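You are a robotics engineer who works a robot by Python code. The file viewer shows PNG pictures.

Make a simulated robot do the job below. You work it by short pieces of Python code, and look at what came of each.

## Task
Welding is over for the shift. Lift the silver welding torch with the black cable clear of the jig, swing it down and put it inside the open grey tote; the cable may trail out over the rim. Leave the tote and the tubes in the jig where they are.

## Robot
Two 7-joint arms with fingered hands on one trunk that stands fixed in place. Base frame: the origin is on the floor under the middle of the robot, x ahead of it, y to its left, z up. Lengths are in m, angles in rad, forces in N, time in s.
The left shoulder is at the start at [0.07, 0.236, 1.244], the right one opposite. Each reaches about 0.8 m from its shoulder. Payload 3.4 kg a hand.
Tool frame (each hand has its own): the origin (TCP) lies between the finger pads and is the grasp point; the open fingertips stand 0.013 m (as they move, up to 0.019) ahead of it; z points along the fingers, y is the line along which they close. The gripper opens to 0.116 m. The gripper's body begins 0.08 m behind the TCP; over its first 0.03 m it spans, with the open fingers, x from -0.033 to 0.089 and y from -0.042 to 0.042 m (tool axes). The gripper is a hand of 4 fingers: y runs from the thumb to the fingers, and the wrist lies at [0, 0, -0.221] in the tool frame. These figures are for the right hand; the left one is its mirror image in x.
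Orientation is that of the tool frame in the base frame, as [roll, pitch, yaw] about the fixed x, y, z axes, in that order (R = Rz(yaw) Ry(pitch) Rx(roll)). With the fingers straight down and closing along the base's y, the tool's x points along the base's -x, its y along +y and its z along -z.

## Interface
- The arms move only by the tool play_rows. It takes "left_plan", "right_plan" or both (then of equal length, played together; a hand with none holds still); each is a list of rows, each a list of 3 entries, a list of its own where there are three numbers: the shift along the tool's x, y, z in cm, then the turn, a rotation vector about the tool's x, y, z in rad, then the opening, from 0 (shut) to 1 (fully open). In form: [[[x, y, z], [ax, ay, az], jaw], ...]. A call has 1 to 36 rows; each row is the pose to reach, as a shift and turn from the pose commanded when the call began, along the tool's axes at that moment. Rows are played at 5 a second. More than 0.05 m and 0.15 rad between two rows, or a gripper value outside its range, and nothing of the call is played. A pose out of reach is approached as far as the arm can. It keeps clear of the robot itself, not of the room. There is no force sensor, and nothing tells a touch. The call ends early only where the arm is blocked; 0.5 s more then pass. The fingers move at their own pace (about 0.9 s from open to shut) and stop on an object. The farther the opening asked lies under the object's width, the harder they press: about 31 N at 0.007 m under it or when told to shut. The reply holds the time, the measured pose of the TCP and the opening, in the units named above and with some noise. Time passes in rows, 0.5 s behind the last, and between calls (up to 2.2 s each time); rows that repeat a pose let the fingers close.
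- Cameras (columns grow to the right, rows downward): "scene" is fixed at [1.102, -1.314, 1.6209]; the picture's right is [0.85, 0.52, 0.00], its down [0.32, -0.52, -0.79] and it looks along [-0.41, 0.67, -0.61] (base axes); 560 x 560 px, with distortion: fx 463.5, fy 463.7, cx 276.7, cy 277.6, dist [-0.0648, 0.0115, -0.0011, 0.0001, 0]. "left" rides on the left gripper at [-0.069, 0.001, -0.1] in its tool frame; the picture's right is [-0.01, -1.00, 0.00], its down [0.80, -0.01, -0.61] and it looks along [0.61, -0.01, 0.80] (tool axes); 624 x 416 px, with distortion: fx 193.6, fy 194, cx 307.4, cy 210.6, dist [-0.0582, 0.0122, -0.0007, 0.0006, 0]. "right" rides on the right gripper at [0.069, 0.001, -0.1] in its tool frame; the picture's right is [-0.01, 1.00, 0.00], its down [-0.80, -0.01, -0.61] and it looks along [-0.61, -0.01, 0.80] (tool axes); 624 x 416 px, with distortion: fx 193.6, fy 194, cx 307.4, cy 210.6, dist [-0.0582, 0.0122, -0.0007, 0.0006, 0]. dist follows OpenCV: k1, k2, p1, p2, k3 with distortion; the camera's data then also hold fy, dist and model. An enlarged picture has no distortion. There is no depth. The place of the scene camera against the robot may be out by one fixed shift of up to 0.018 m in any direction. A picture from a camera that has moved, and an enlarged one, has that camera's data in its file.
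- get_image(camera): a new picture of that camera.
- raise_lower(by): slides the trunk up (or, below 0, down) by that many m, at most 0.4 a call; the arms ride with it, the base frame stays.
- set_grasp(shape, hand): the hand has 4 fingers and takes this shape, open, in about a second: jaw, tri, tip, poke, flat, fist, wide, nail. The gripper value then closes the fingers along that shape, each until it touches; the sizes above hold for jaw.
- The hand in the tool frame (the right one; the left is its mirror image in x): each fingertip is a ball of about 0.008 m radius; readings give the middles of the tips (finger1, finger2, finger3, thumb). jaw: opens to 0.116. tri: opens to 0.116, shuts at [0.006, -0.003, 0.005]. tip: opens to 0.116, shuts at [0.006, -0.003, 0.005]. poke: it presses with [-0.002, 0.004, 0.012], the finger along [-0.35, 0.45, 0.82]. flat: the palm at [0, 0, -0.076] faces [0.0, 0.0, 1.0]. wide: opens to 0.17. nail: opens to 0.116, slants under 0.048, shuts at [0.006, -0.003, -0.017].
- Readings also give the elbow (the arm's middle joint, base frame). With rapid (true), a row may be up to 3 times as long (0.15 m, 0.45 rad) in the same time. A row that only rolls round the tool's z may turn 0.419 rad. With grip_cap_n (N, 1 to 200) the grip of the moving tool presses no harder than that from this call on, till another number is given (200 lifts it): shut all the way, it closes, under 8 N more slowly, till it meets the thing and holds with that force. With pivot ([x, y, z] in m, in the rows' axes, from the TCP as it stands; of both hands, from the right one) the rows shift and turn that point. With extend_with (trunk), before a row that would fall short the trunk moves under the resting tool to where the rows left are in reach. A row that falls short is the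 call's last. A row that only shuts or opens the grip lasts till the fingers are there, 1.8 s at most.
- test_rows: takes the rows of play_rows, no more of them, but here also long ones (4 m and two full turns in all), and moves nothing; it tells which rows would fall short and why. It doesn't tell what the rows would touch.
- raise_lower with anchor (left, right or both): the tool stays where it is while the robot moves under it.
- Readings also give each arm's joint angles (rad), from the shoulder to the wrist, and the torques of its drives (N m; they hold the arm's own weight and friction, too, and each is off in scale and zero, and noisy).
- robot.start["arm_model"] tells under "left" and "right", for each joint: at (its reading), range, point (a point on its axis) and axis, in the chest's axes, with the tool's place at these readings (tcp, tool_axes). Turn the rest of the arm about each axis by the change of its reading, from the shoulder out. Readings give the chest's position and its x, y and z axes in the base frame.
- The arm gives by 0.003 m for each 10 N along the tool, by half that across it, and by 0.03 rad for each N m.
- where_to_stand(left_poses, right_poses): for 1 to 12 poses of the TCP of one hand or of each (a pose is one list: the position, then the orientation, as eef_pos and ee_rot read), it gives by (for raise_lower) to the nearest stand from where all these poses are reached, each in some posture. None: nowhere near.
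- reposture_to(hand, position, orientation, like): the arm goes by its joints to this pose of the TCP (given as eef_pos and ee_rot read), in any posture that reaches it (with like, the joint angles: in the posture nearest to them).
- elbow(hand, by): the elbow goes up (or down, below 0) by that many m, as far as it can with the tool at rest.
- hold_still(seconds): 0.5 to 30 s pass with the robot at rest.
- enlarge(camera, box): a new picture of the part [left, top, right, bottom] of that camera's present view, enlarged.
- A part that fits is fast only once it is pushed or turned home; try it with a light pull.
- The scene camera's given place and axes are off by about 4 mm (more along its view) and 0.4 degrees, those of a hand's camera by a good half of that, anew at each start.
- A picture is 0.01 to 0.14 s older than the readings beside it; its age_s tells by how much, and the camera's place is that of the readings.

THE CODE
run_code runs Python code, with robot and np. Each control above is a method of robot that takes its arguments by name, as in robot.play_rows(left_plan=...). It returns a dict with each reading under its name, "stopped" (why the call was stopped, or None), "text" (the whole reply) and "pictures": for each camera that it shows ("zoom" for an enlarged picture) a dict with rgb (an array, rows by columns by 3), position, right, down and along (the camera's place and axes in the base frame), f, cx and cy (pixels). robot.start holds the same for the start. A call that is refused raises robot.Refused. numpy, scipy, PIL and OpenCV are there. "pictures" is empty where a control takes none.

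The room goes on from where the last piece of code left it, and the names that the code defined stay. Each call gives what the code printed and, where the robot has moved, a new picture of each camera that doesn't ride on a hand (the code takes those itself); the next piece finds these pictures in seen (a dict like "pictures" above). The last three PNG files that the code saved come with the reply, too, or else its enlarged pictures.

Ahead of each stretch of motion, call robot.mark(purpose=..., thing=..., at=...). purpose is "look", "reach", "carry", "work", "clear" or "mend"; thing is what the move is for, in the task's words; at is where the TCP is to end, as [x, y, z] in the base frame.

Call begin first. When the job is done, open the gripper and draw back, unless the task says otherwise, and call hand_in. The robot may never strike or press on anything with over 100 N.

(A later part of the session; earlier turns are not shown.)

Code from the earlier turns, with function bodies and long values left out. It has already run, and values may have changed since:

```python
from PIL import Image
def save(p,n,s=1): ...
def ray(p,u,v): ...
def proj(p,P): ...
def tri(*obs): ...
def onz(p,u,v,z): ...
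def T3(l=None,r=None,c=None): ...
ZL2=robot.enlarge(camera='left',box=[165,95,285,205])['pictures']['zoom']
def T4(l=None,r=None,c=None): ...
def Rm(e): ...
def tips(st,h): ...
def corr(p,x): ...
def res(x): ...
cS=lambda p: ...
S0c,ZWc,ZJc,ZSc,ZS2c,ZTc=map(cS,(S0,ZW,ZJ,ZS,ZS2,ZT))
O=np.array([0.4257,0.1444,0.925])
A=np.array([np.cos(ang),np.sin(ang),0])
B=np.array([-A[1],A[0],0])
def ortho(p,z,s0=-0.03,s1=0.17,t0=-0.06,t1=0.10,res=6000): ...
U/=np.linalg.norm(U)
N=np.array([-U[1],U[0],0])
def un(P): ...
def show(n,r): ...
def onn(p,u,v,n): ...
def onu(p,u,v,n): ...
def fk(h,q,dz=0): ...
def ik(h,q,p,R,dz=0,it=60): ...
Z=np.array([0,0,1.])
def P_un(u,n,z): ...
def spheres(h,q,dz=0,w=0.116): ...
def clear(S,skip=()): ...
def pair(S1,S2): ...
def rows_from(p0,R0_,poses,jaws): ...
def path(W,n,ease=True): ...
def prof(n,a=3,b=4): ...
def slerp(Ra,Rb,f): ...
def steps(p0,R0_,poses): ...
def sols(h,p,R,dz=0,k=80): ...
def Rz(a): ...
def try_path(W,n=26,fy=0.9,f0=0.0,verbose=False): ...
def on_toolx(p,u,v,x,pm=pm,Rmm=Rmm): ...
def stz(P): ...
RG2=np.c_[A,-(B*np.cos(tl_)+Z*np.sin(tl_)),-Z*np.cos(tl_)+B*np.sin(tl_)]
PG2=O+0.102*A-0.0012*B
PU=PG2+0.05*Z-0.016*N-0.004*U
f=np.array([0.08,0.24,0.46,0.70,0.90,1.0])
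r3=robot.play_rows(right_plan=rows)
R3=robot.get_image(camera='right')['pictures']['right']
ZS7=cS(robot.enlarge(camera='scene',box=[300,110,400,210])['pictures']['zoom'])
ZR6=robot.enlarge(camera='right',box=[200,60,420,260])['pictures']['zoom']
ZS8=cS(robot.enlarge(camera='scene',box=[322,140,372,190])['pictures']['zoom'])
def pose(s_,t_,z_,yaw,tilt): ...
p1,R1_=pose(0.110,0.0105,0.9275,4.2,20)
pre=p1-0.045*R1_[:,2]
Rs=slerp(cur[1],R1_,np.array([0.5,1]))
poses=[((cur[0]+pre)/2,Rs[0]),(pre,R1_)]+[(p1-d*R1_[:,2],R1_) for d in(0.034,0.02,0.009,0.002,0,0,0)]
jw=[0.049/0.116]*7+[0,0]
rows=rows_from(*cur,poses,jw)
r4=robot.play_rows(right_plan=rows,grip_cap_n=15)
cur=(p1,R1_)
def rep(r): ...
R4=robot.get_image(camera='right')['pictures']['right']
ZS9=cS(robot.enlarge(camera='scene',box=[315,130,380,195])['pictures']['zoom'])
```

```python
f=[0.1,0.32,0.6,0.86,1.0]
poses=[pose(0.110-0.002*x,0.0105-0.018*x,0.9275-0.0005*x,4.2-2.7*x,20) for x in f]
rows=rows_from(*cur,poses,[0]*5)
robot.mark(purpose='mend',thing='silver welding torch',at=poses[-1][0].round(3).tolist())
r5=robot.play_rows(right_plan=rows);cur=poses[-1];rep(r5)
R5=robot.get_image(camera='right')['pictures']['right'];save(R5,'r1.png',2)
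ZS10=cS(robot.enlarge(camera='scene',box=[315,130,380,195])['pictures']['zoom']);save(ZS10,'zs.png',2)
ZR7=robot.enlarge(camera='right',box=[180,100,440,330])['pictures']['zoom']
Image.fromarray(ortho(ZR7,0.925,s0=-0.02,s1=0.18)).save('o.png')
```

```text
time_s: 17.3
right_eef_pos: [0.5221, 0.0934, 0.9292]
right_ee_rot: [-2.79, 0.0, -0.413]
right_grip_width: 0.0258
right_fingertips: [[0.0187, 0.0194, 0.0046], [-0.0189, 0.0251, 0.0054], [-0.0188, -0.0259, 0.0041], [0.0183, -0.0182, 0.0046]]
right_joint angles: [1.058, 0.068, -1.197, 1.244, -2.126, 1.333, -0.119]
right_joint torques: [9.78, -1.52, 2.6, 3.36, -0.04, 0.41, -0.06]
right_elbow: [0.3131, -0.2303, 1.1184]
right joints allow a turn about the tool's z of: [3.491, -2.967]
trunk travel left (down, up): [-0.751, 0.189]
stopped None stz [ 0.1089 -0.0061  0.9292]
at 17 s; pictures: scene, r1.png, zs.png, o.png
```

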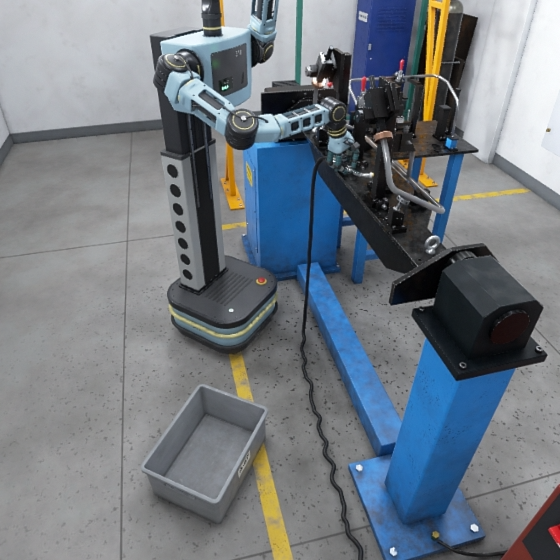

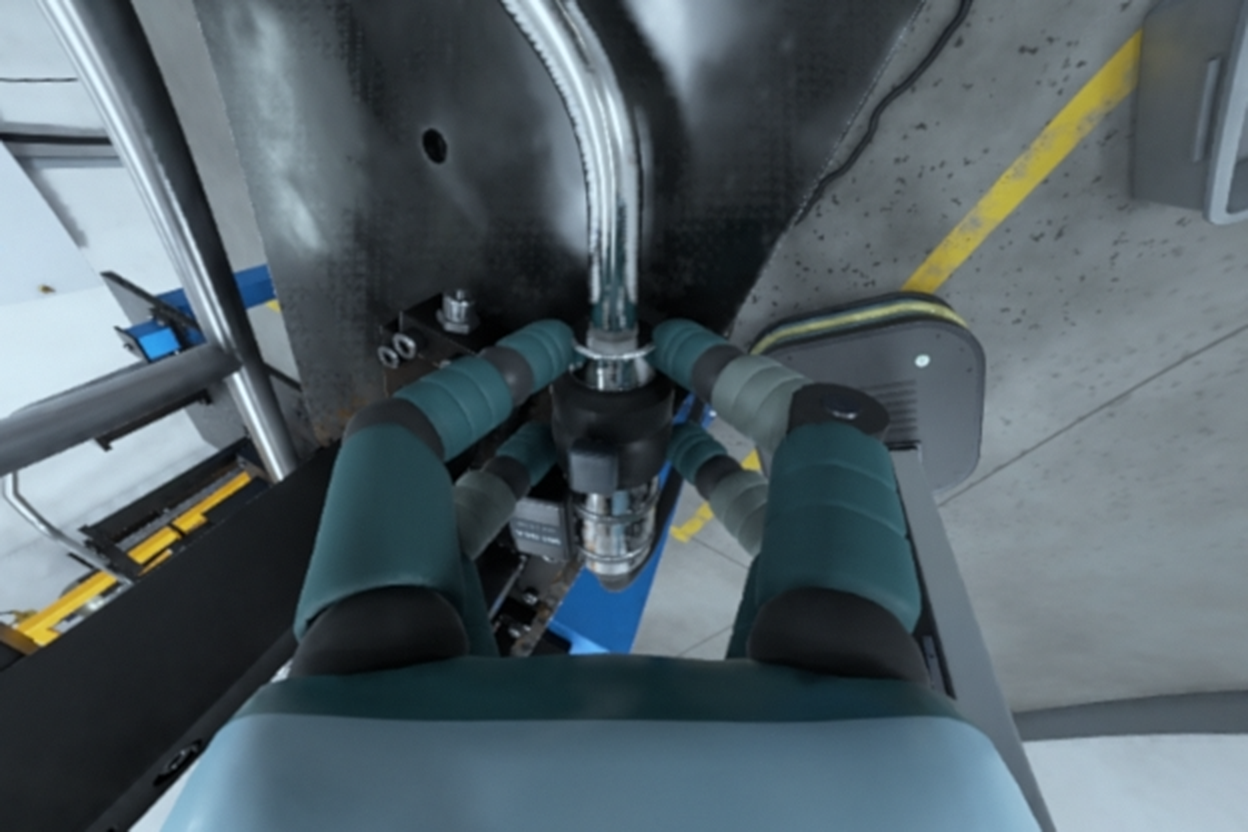

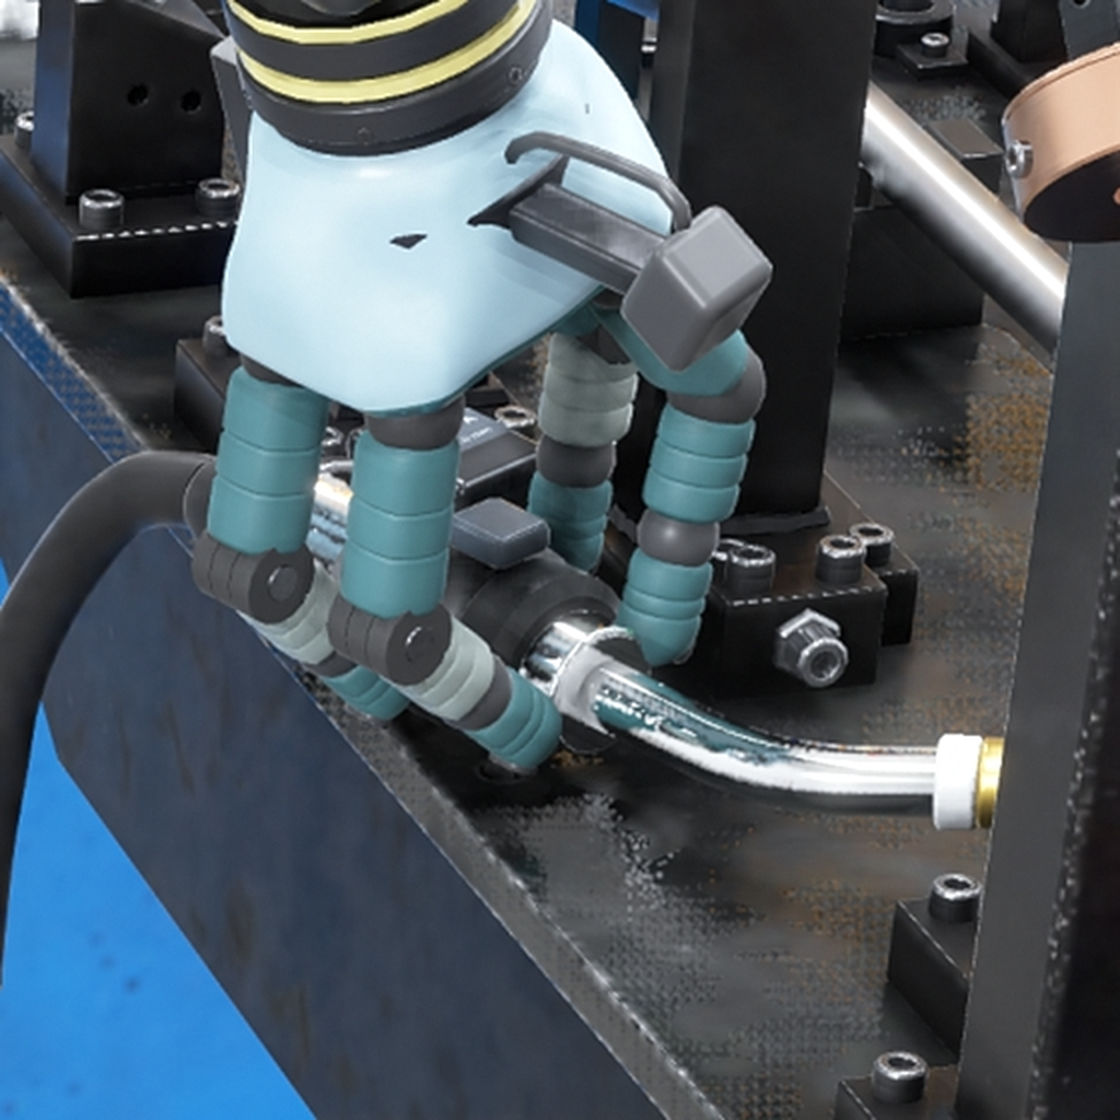

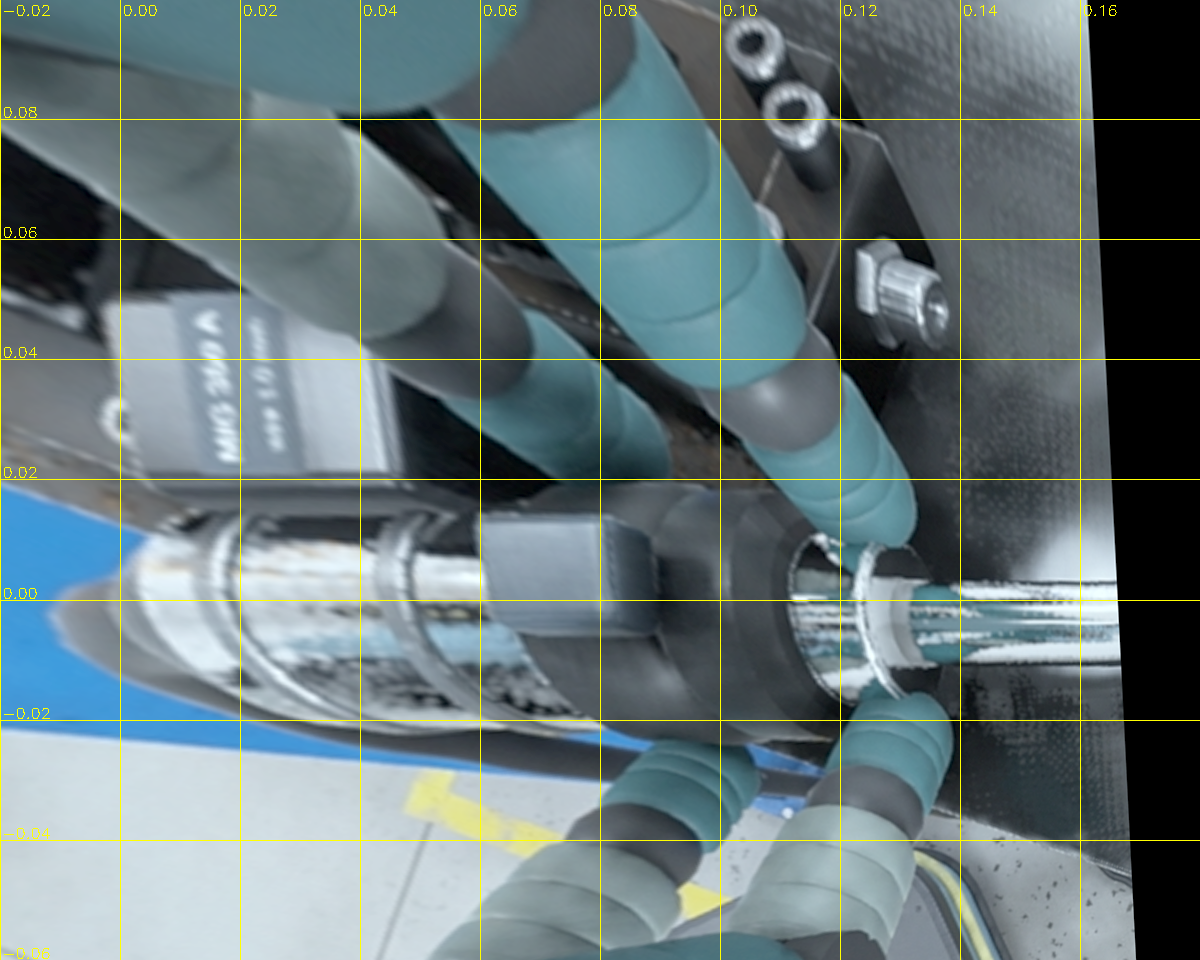

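```python
w1=0.070
poses=[pose(0.108,-0.0075-0.004*x,0.927,1.5+0.3*x,20) for x in (0.5,1.0,1.0,1.0)]
poses+=[pose(0.108,-0.006,0.929,1.5,19)]
rows=rows_from(*cur,poses,[0,0,0,0.045/0.116,w1/0.116])
robot.mark(purpose='mend',thing='silver welding torch',at=poses[-1][0].round(3).tolist())
r6=robot.play_rows(right_plan=rows);cur=poses[-1];rep(r6)
R6=robot.get_image(camera='right')['pictures']['right'];save(R6,'r1.png',2)
ZS11=cS(robot.enlarge(camera='scene',box=[315,130,380,195])['pictures']['zoom']);save(ZS11,'zs.png',2)
ZR8=robot.enlarge(camera='right',box=[180,100,440,330])['pictures']['zoom']
Image.fromarray(ortho(ZR8,0.925,s0=-0.02,s1=0.18)).save('o.png')
```

```text
time_s: 19.4
right_eef_pos: [0.5223, 0.0923, 0.9315]
right_ee_rot: [-2.812, 0.003, -0.408]
right_grip_width: 0.0692
right_fingertips: [[0.0189, 0.0429, 0.0055], [-0.0187, 0.0424, 0.0048], [-0.0191, -0.0433, 0.0051], [0.0188, -0.0429, 0.0039]]
right_joint angles: [1.073, 0.051, -1.201, 1.215, -2.114, 1.354, -0.129]
right_joint torques: [9.94, -2.62, 3.25, 3.42, 0.17, -0.3, 0.12]
right_elbow: [0.3117, -0.2226, 1.122]
right joints allow a turn about the tool's z of: [3.316, -2.967]
trunk travel left (down, up): [-0.751, 0.189]
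stopped None stz [ 0.1095 -0.007   0.9315]
at 19 s; pictures: scene, r1.png, zs.png, o.png
```

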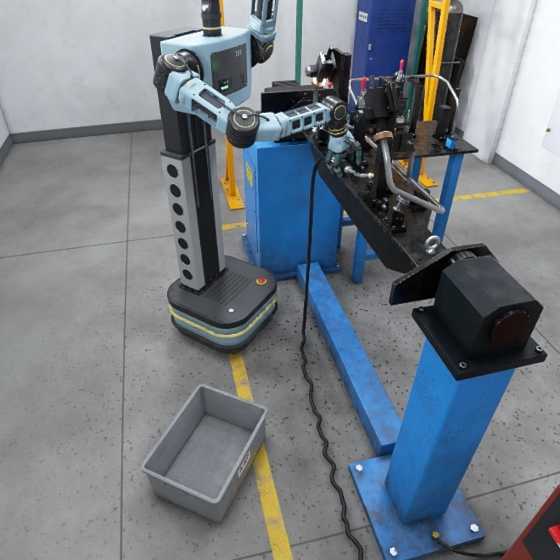

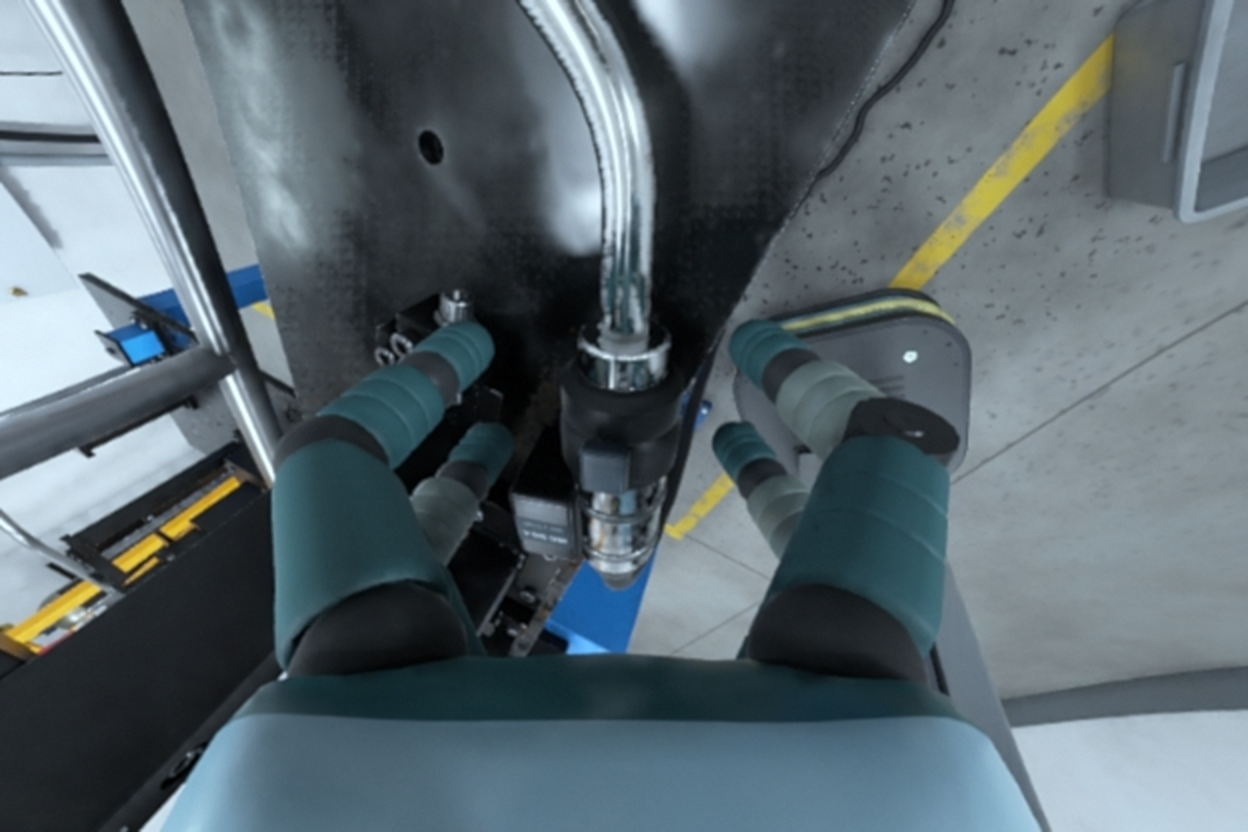

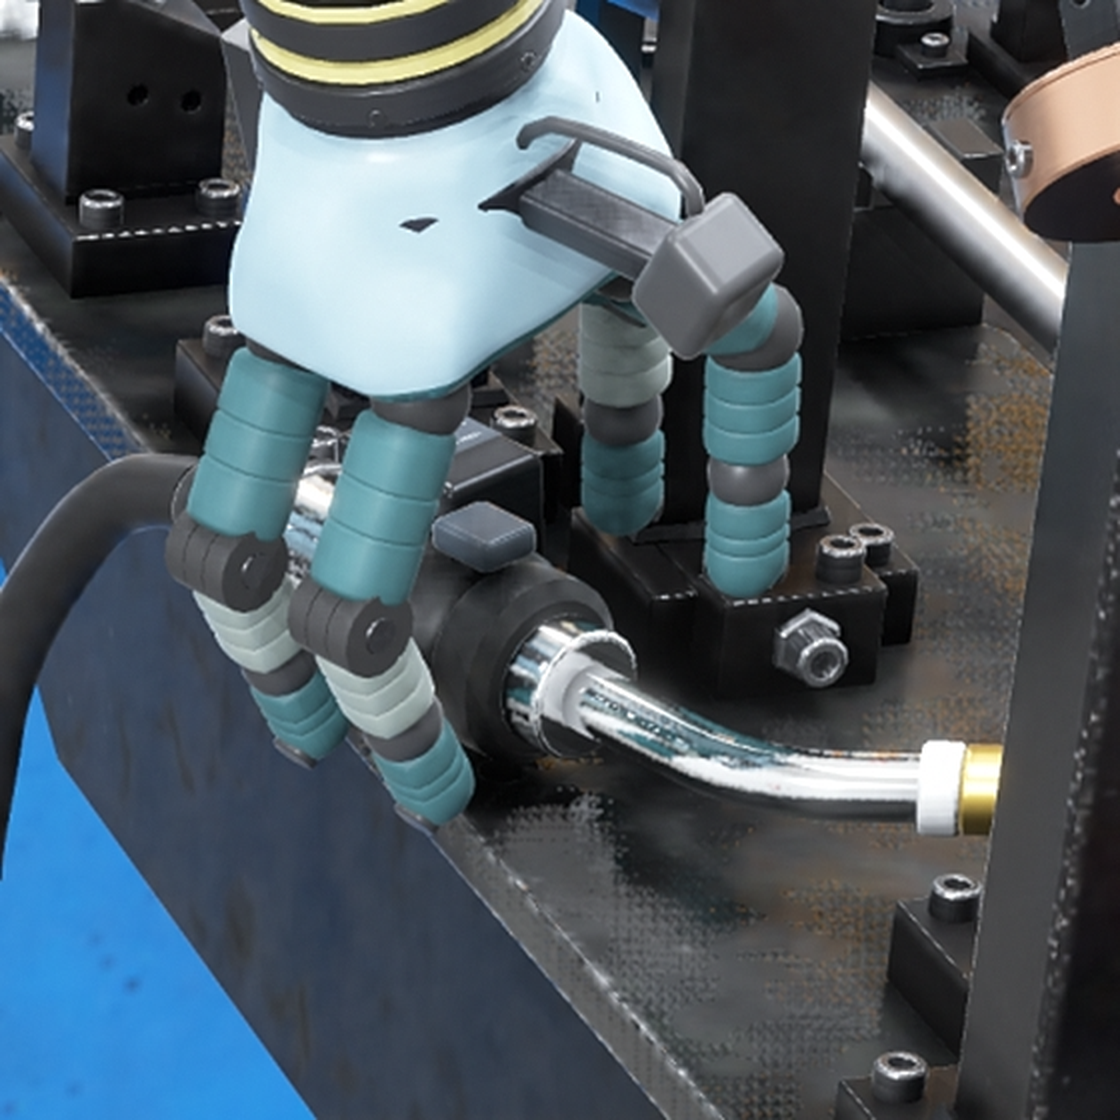

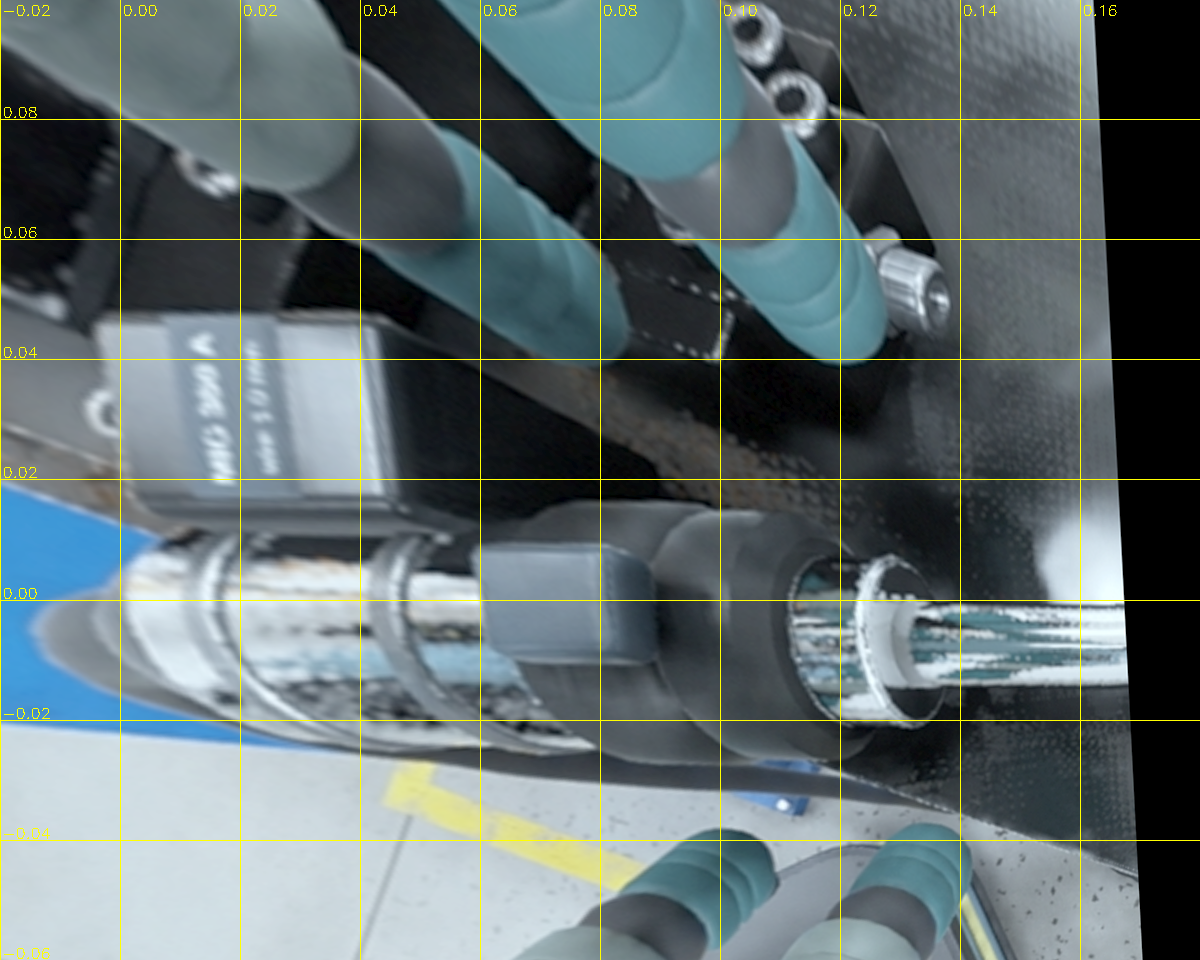

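```python
print('block top outer front',stz(onz(R6,511/2,491/2,0.9465)),'inner front',stz(onz(R6,567/2,503/2,0.9443)),'outer rear',stz(onz(R6,523/2,550/2,0.946)))
print('tri',tri((R6,511/2,491/2),(ZS11,540/2,455/2)),stz(tri((R6,511/2,491/2),(ZS11,540/2,455/2))[0]))
print('post corner',[stz(onz(ZS11,u/2,v/2,0.921)) for u,v in[(662,520),(822,508)]],'plate corner',stz(tri((ZL2,556/2,265/2),(ZS2c,835/2,545/2))[0]),stz(tri((ZL2,448/2,420/2),(ZS2c,680/2,437/2))[0]))
off=np.array([0.0012,-0.0011,0.0022])
seq=[(0.105,-0.0025,0.9305,-1,19,0.070),(0.096,-0.0015,0.929,-4,18,0.070),(0.084,-0.002,0.9265,-6,17,0.070),(0.077,-0.003,0.923,-6,15,0.070),(0.075,-0.003,0.9205,-6,14,0.064)]
for s_,t_,z_,y_,k_,w_ in seq:
    p,R=pose(s_,t_,z_,y_,k_)
    print([stz(p+R@np.array([x,y*(w_/2+0.008),0.005])).tolist() for x,y in[(-0.019,-1),(0.019,-1),(-0.019,1),(0.019,1)]],'knuckle',stz(p+R@np.array([-0.019,-0.070,-0.04])))
```

```text
block top outer front [0.0735 0.0276 0.9465] inner front [0.073  0.0062 0.9443] outer rear [0.0346 0.0291 0.946 ]
tri (array([0.503 , 0.1402, 0.9456]), [0.0001, 0.0001]) [0.072  0.0285 0.9456]
post corner [array([0.0693, 0.0675, 0.921 ]), array([0.0832, 0.1   , 0.921 ])] plate corner [0.1012 0.0427 0.9234] [0.0513 0.0588 0.9187]
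[[0.0867, 0.0401, 0.9398], [0.1247, 0.0394, 0.9398], [0.0853, -0.0412, 0.9118], [0.1233, -0.0419, 0.9118]] knuckle [0.0869 0.051  0.9911]
[[0.08, 0.0422, 0.9375], [0.1179, 0.0395, 0.9375], [0.0743, -0.0394, 0.911], [0.1122, -0.0421, 0.911]] knuckle [0.0808 0.0539 0.9887]
[[0.0696, 0.0423, 0.9343], [0.1073, 0.0384, 0.9343], [0.061, -0.0395, 0.9091], [0.0988, -0.0434, 0.9091]] knuckle [0.0709 0.0549 0.9852]
[[0.0626, 0.0416, 0.9293], [0.1004, 0.0376, 0.9293], [0.0539, -0.041, 0.907], [0.0917, -0.045, 0.907]] knuckle [0.0641 0.0559 0.9798]
[[0.0603, 0.0388, 0.9253], [0.0981, 0.0348, 0.9253], [0.0522, -0.0384, 0.906], [0.09, -0.0424, 0.906]] knuckle [0.0622 0.0569 0.9762]
at 19 s; pictures: none, as the robot has not moved
```

```python
poses=[pose(s_-off[0],t_-off[1],z_-off[2],y_,k_) for s_,t_,z_,y_,k_,w_ in seq]
jw=[x[5]/0.116 for x in seq]
poses+=[poses[-1]]*3;jw+=[jw[-1],0,0]
rows=rows_from(*cur,poses,jw)
robot.mark(purpose='mend',thing='silver welding torch',at=poses[-1][0].round(3).tolist())
r7=robot.play_rows(right_plan=rows,grip_cap_n=200);cur=poses[-1];rep(r7)
R7=robot.get_image(camera='right')['pictures']['right'];save(R7,'r1.png',2)
ZS12=cS(robot.enlarge(camera='scene',box=[310,130,375,195])['pictures']['zoom']);save(ZS12,'zs.png',2)
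ZR9=robot.enlarge(camera='right',box=[190,100,430,300])['pictures']['zoom'];save(ZR9,'zr.png',2)
print([stz(x).tolist() for x in tips(r7,'right')])
```

```text
time_s: 23.5
right_eef_pos: [0.4932, 0.1106, 0.9175]
right_ee_rot: [-2.896, -0.003, -0.535]
right_grip_width: 0.038
right_fingertips: [[0.0193, 0.0249, 0.0038], [-0.0185, 0.025, 0.0033], [-0.0197, -0.0372, 0.0051], [0.0194, -0.0206, 0.0029]]
right_joint angles: [1.065, -0.024, -1.262, 1.229, -2.19, 1.422, 0.108]
right_joint torques: [12.68, -4.8, 4.72, 5.75, -0.05, -0.49, 0.23]
right_elbow: [0.3129, -0.2006, 1.119]
right joints allow a turn about the tool's z of: [3.142, -3.142]
trunk travel left (down, up): [-0.751, 0.189]
stopped None stz [ 0.0754 -0.0025  0.9175]
[[0.0923, -0.0276, 0.9078], [0.0546, -0.0239, 0.9082], [0.0597, 0.0367, 0.9215], [0.0969, 0.0161, 0.9198]]
at 24 s; pictures: scene, r1.png, zs.png, zr.png
```

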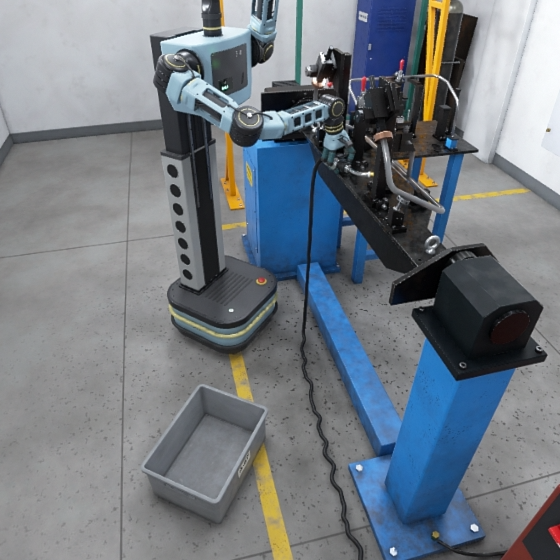

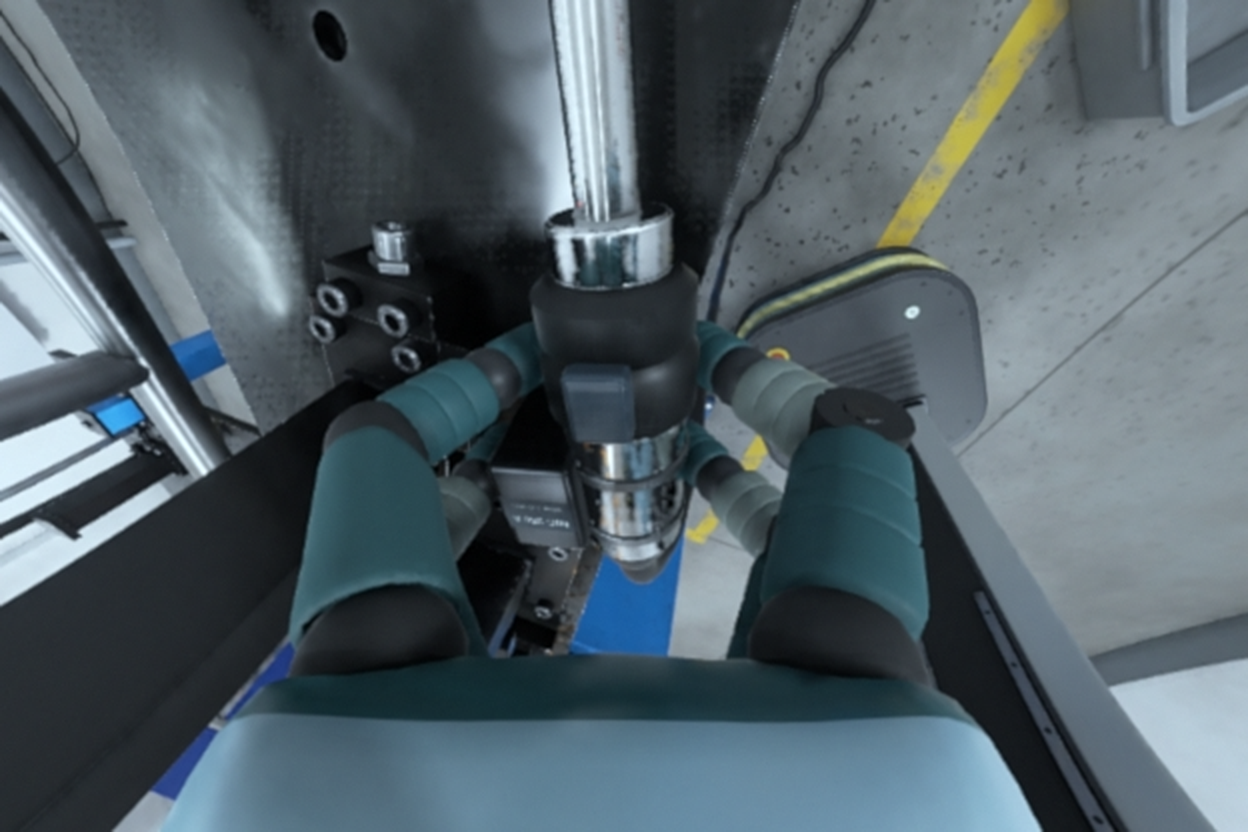

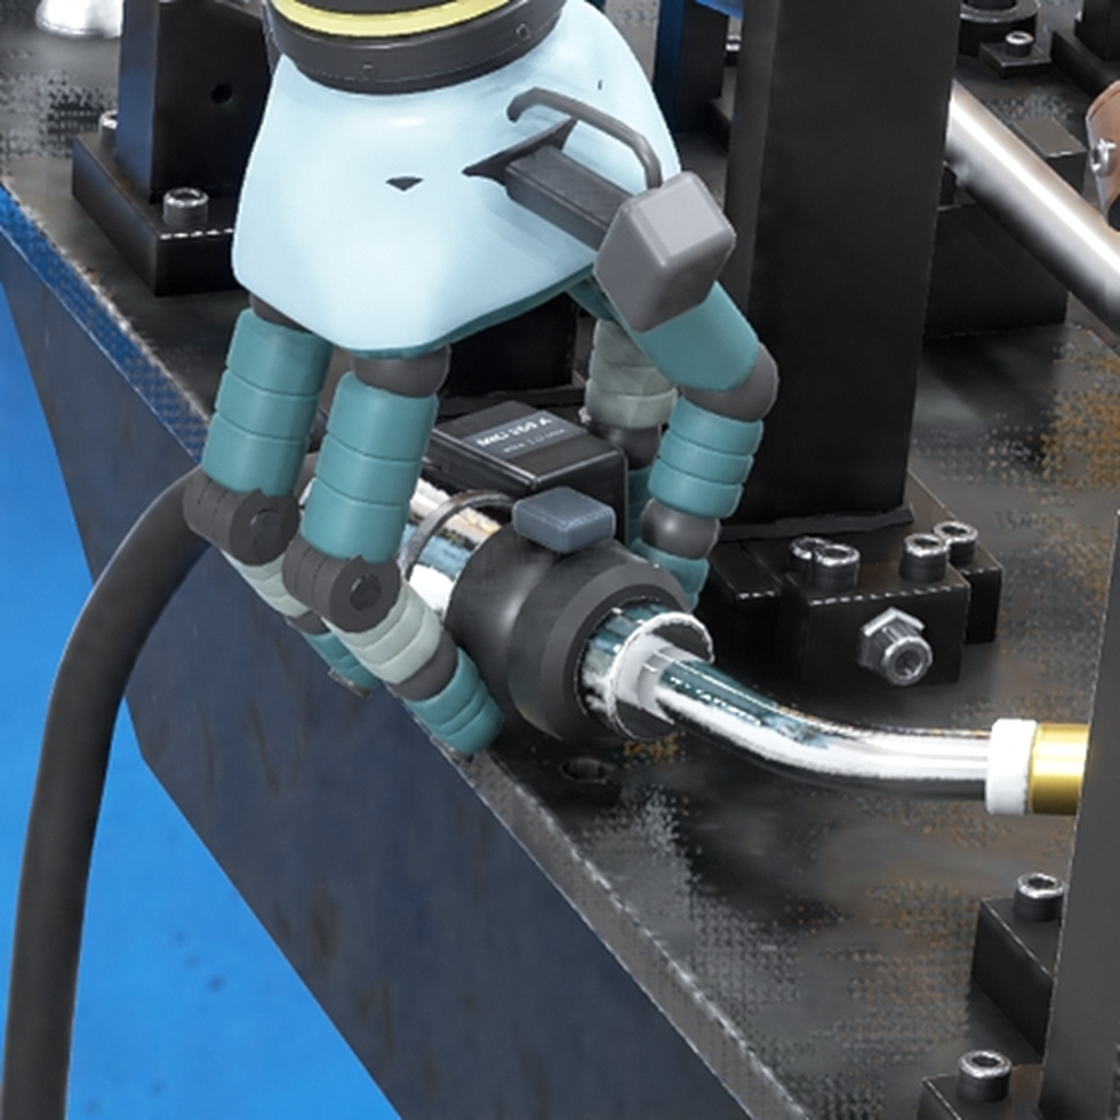

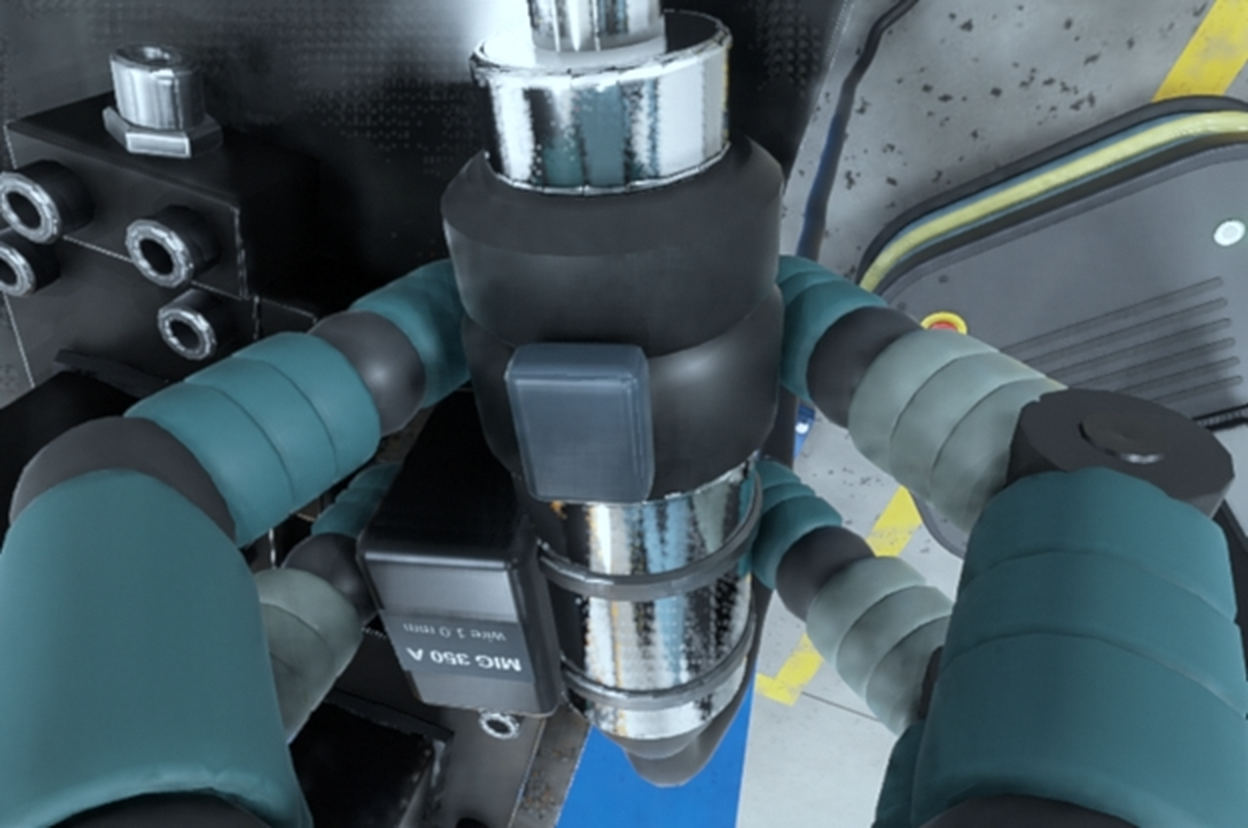

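```python
f=np.array([0.05,0.15,0.32,0.54,0.76,0.92,1.0])
dl=lambda x:0.045*Z*x+(-0.014*N-0.005*U)*x**1.5
poses=[(cur[0]+dl(x),cur[1]) for x in f]
rows=rows_from(*cur,poses,[0]*len(f))
robot.mark(purpose='carry',thing='silver welding torch',at=poses[-1][0].round(3).tolist())
r8=robot.play_rows(right_plan=rows);cur=poses[-1];rep(r8)
R8=robot.get_image(camera='right')['pictures']['right'];save(R8,'r1.png',2)
ZS13=cS(robot.enlarge(camera='scene',box=[300,110,400,210])['pictures']['zoom']);save(ZS13,'zs.png',2)
ZR10=robot.enlarge(camera='right',box=[190,100,430,300])['pictures']['zoom'];save(ZR10,'zr.png',2)
```

```text
time_s: 25.5
right_eef_pos: [0.4785, 0.1045, 0.962]
right_ee_rot: [-2.893, 0.002, -0.536]
right_grip_width: 0.0266
right_fingertips: [[0.0188, 0.0047, -0.0028], [-0.0193, 0.0159, 0.0005], [-0.0192, -0.0308, 0.0032], [0.0178, -0.0057, -0.0019]]
right_joint angles: [1.108, 0.026, -1.223, 1.379, -2.147, 1.527, 0.176]
right_joint torques: [12.5, -4.63, 6.08, 5.63, 0.01, -0.48, 0.22]
right_elbow: [0.3219, -0.2157, 1.1305]
right joints allow a turn about the tool's z of: [3.142, -3.142]
trunk travel left (down, up): [-0.751, 0.189]
stopped None stz [ 0.0646 -0.0142  0.962 ]
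at 28 s; pictures: scene, r1.png, zs.png, zr.png
```

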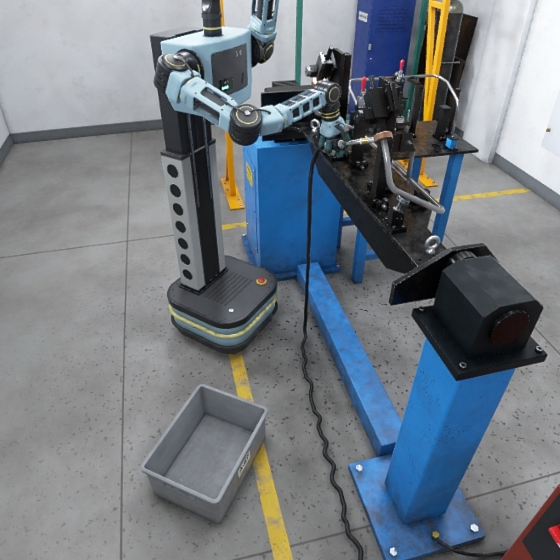

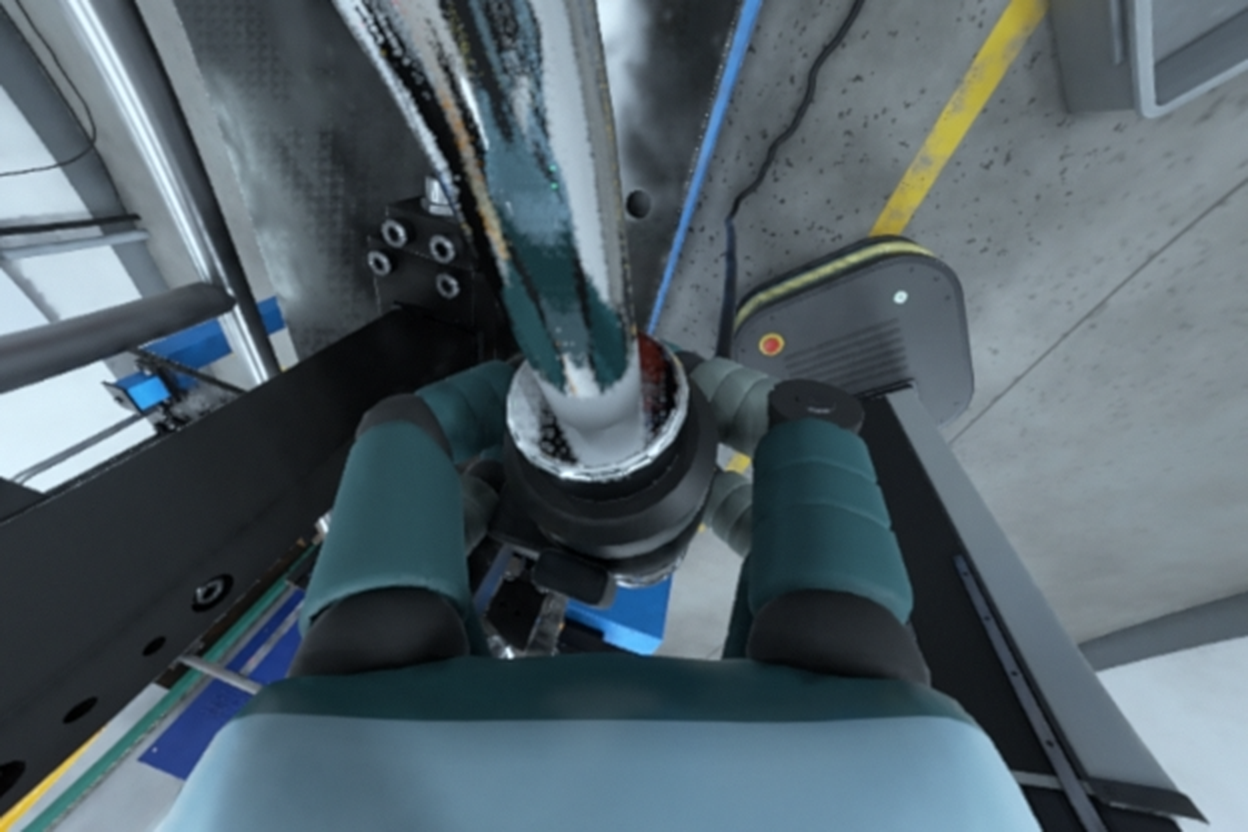

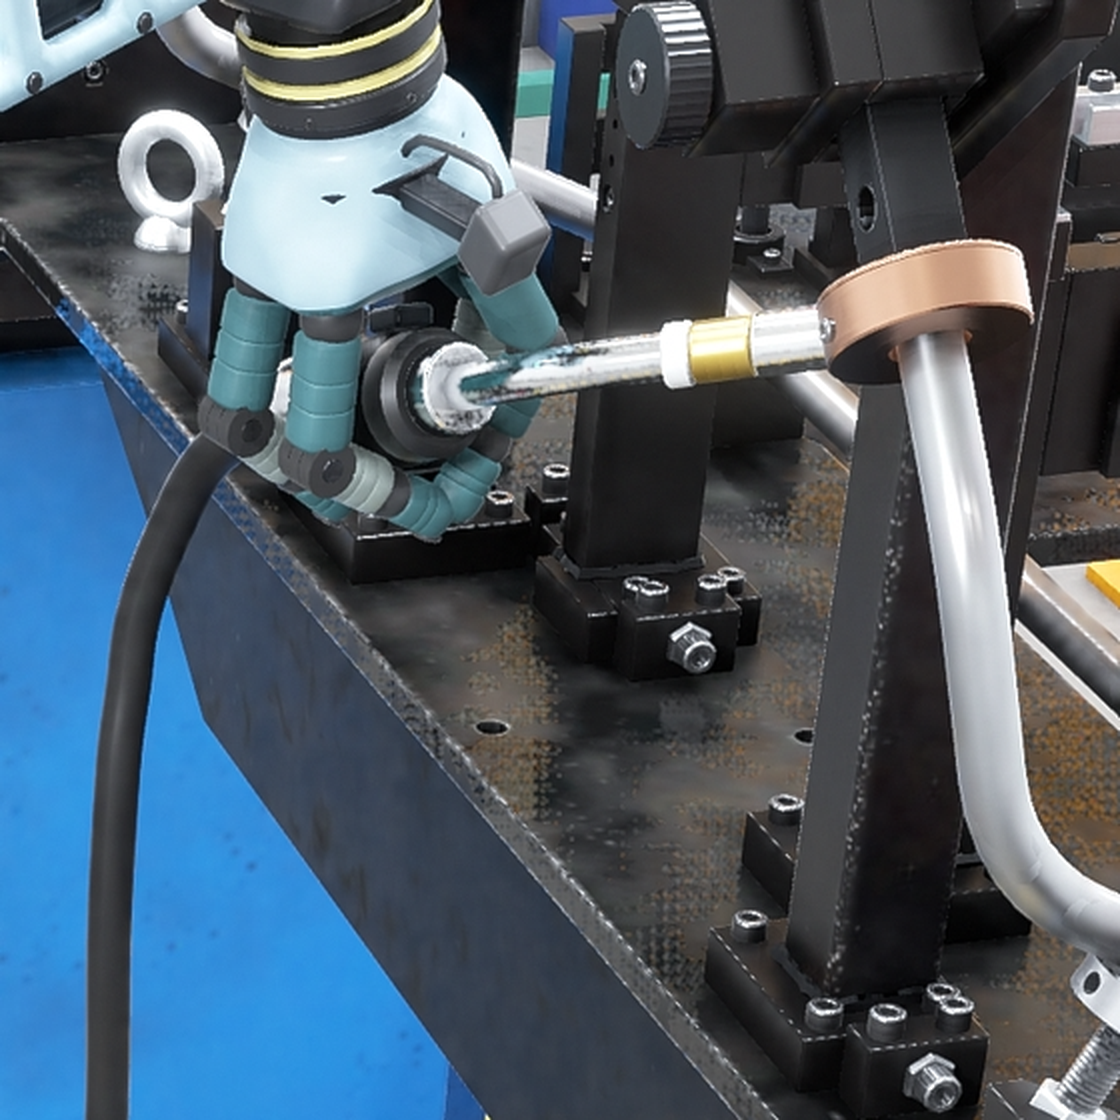

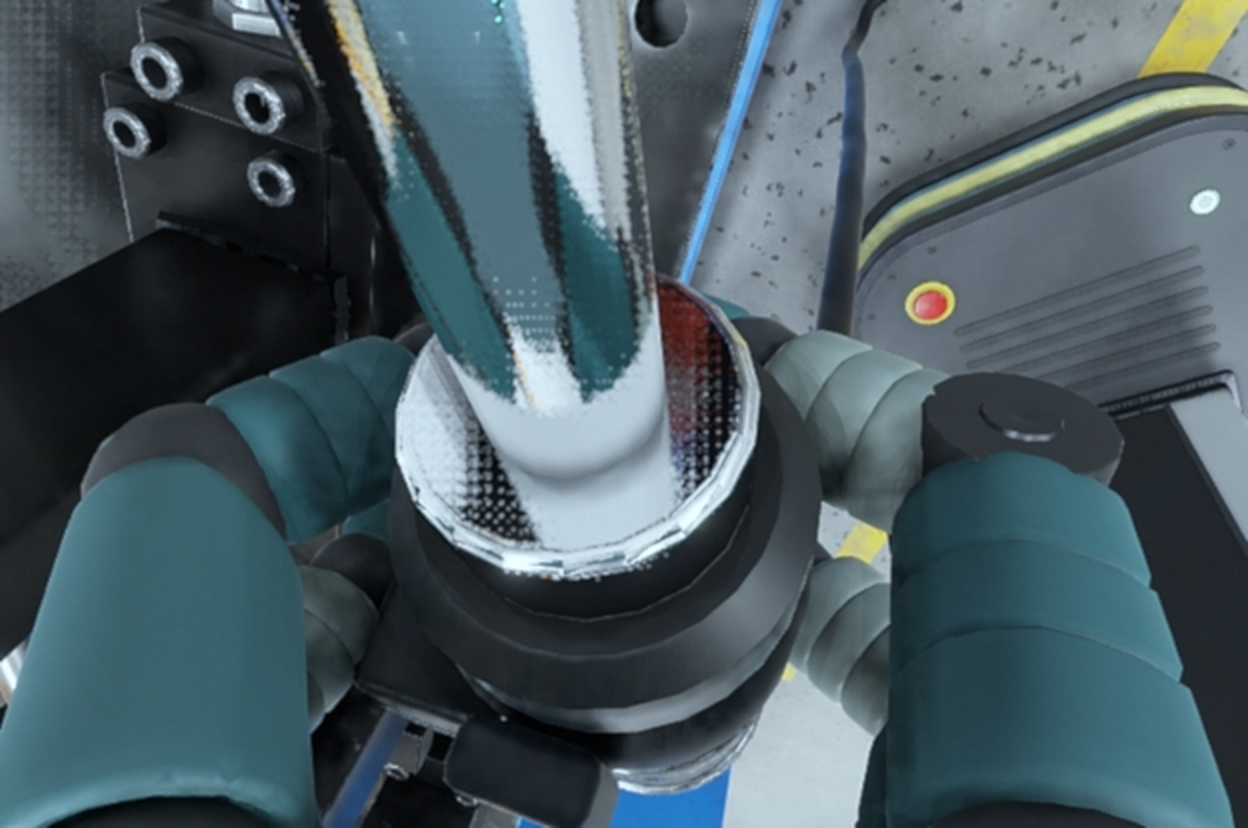

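```python
pm8=np.array(r8['right_eef_pos']);Rm8=Rm(r8['right_ee_rot'])
tool=lambda P,pm=pm8,R=Rm8:(R.T@(np.array(P)-pm)).round(4)
col,e=tri((ZR10,577/2,425/2),(ZS13,455/2,388/2));print('collar',col,e,tool(col),stz(col))
print('dist by size',0.026*ZR10['f']/(365/2),(col-ZR10['position'])@ZR10['along'])
# white ring: on scene ray, at known distance from the collar
def at_dist(p,u,v,c,d):
    o,dd=ray(p,u,v);b=(o-c)@dd;q=b*b-((o-c)@(o-c)-d*d)
    return [o+dd*(-b+sg*np.sqrt(max(q,0))) for sg in(-1,1)]
dW=np.linalg.norm(np.array([0.622,0.0777,0.9326])-(O+0.1245*A));print(dW)
for X in at_dist(ZS13,677/2,354/2,col,dW): print('white',X.round(3),un(X),tool(X))
ZS14=cS(robot.enlarge(camera='scene',box=[308,125,358,175])['pictures']['zoom']);save(ZS14,'zs.png',2)
Lx=robot.get_image(camera='left')['pictures']['left'];save(Lx,'l1.png',2);print(proj(Lx,pm8))
u_,v_=proj(Lx,pm8)[0]
try:
    ZLx=robot.enlarge(camera='left',box=[max(0,int(u_-60)),max(0,int(v_-50)),min(624,int(u_+60)),min(416,int(v_+50))])['pictures']['zoom'];save(ZLx,'zl.png',2)
except Exception as ex: print(ex)
```

```text
collar [0.5044 0.0779 1.0114] [0.0001, 0.0001] [ 0.0358 -0.0028 -0.0503] [ 0.0993 -0.0275  1.0114]
dist by size 0.05520547945205479 0.06047944999999994
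0.08481644664399823
white [0.581 0.06  1.044] [0.381 0.442 1.044] [ 0.1105 -0.0334 -0.0763]
white [0.546 0.152 1.006] [0.293 0.485 1.006] [ 0.0334 -0.0835 -0.0242]
[[126.64498858 192.2238321 ]]
at 32 s; pictures: zs.png, l1.png, zl.png
```

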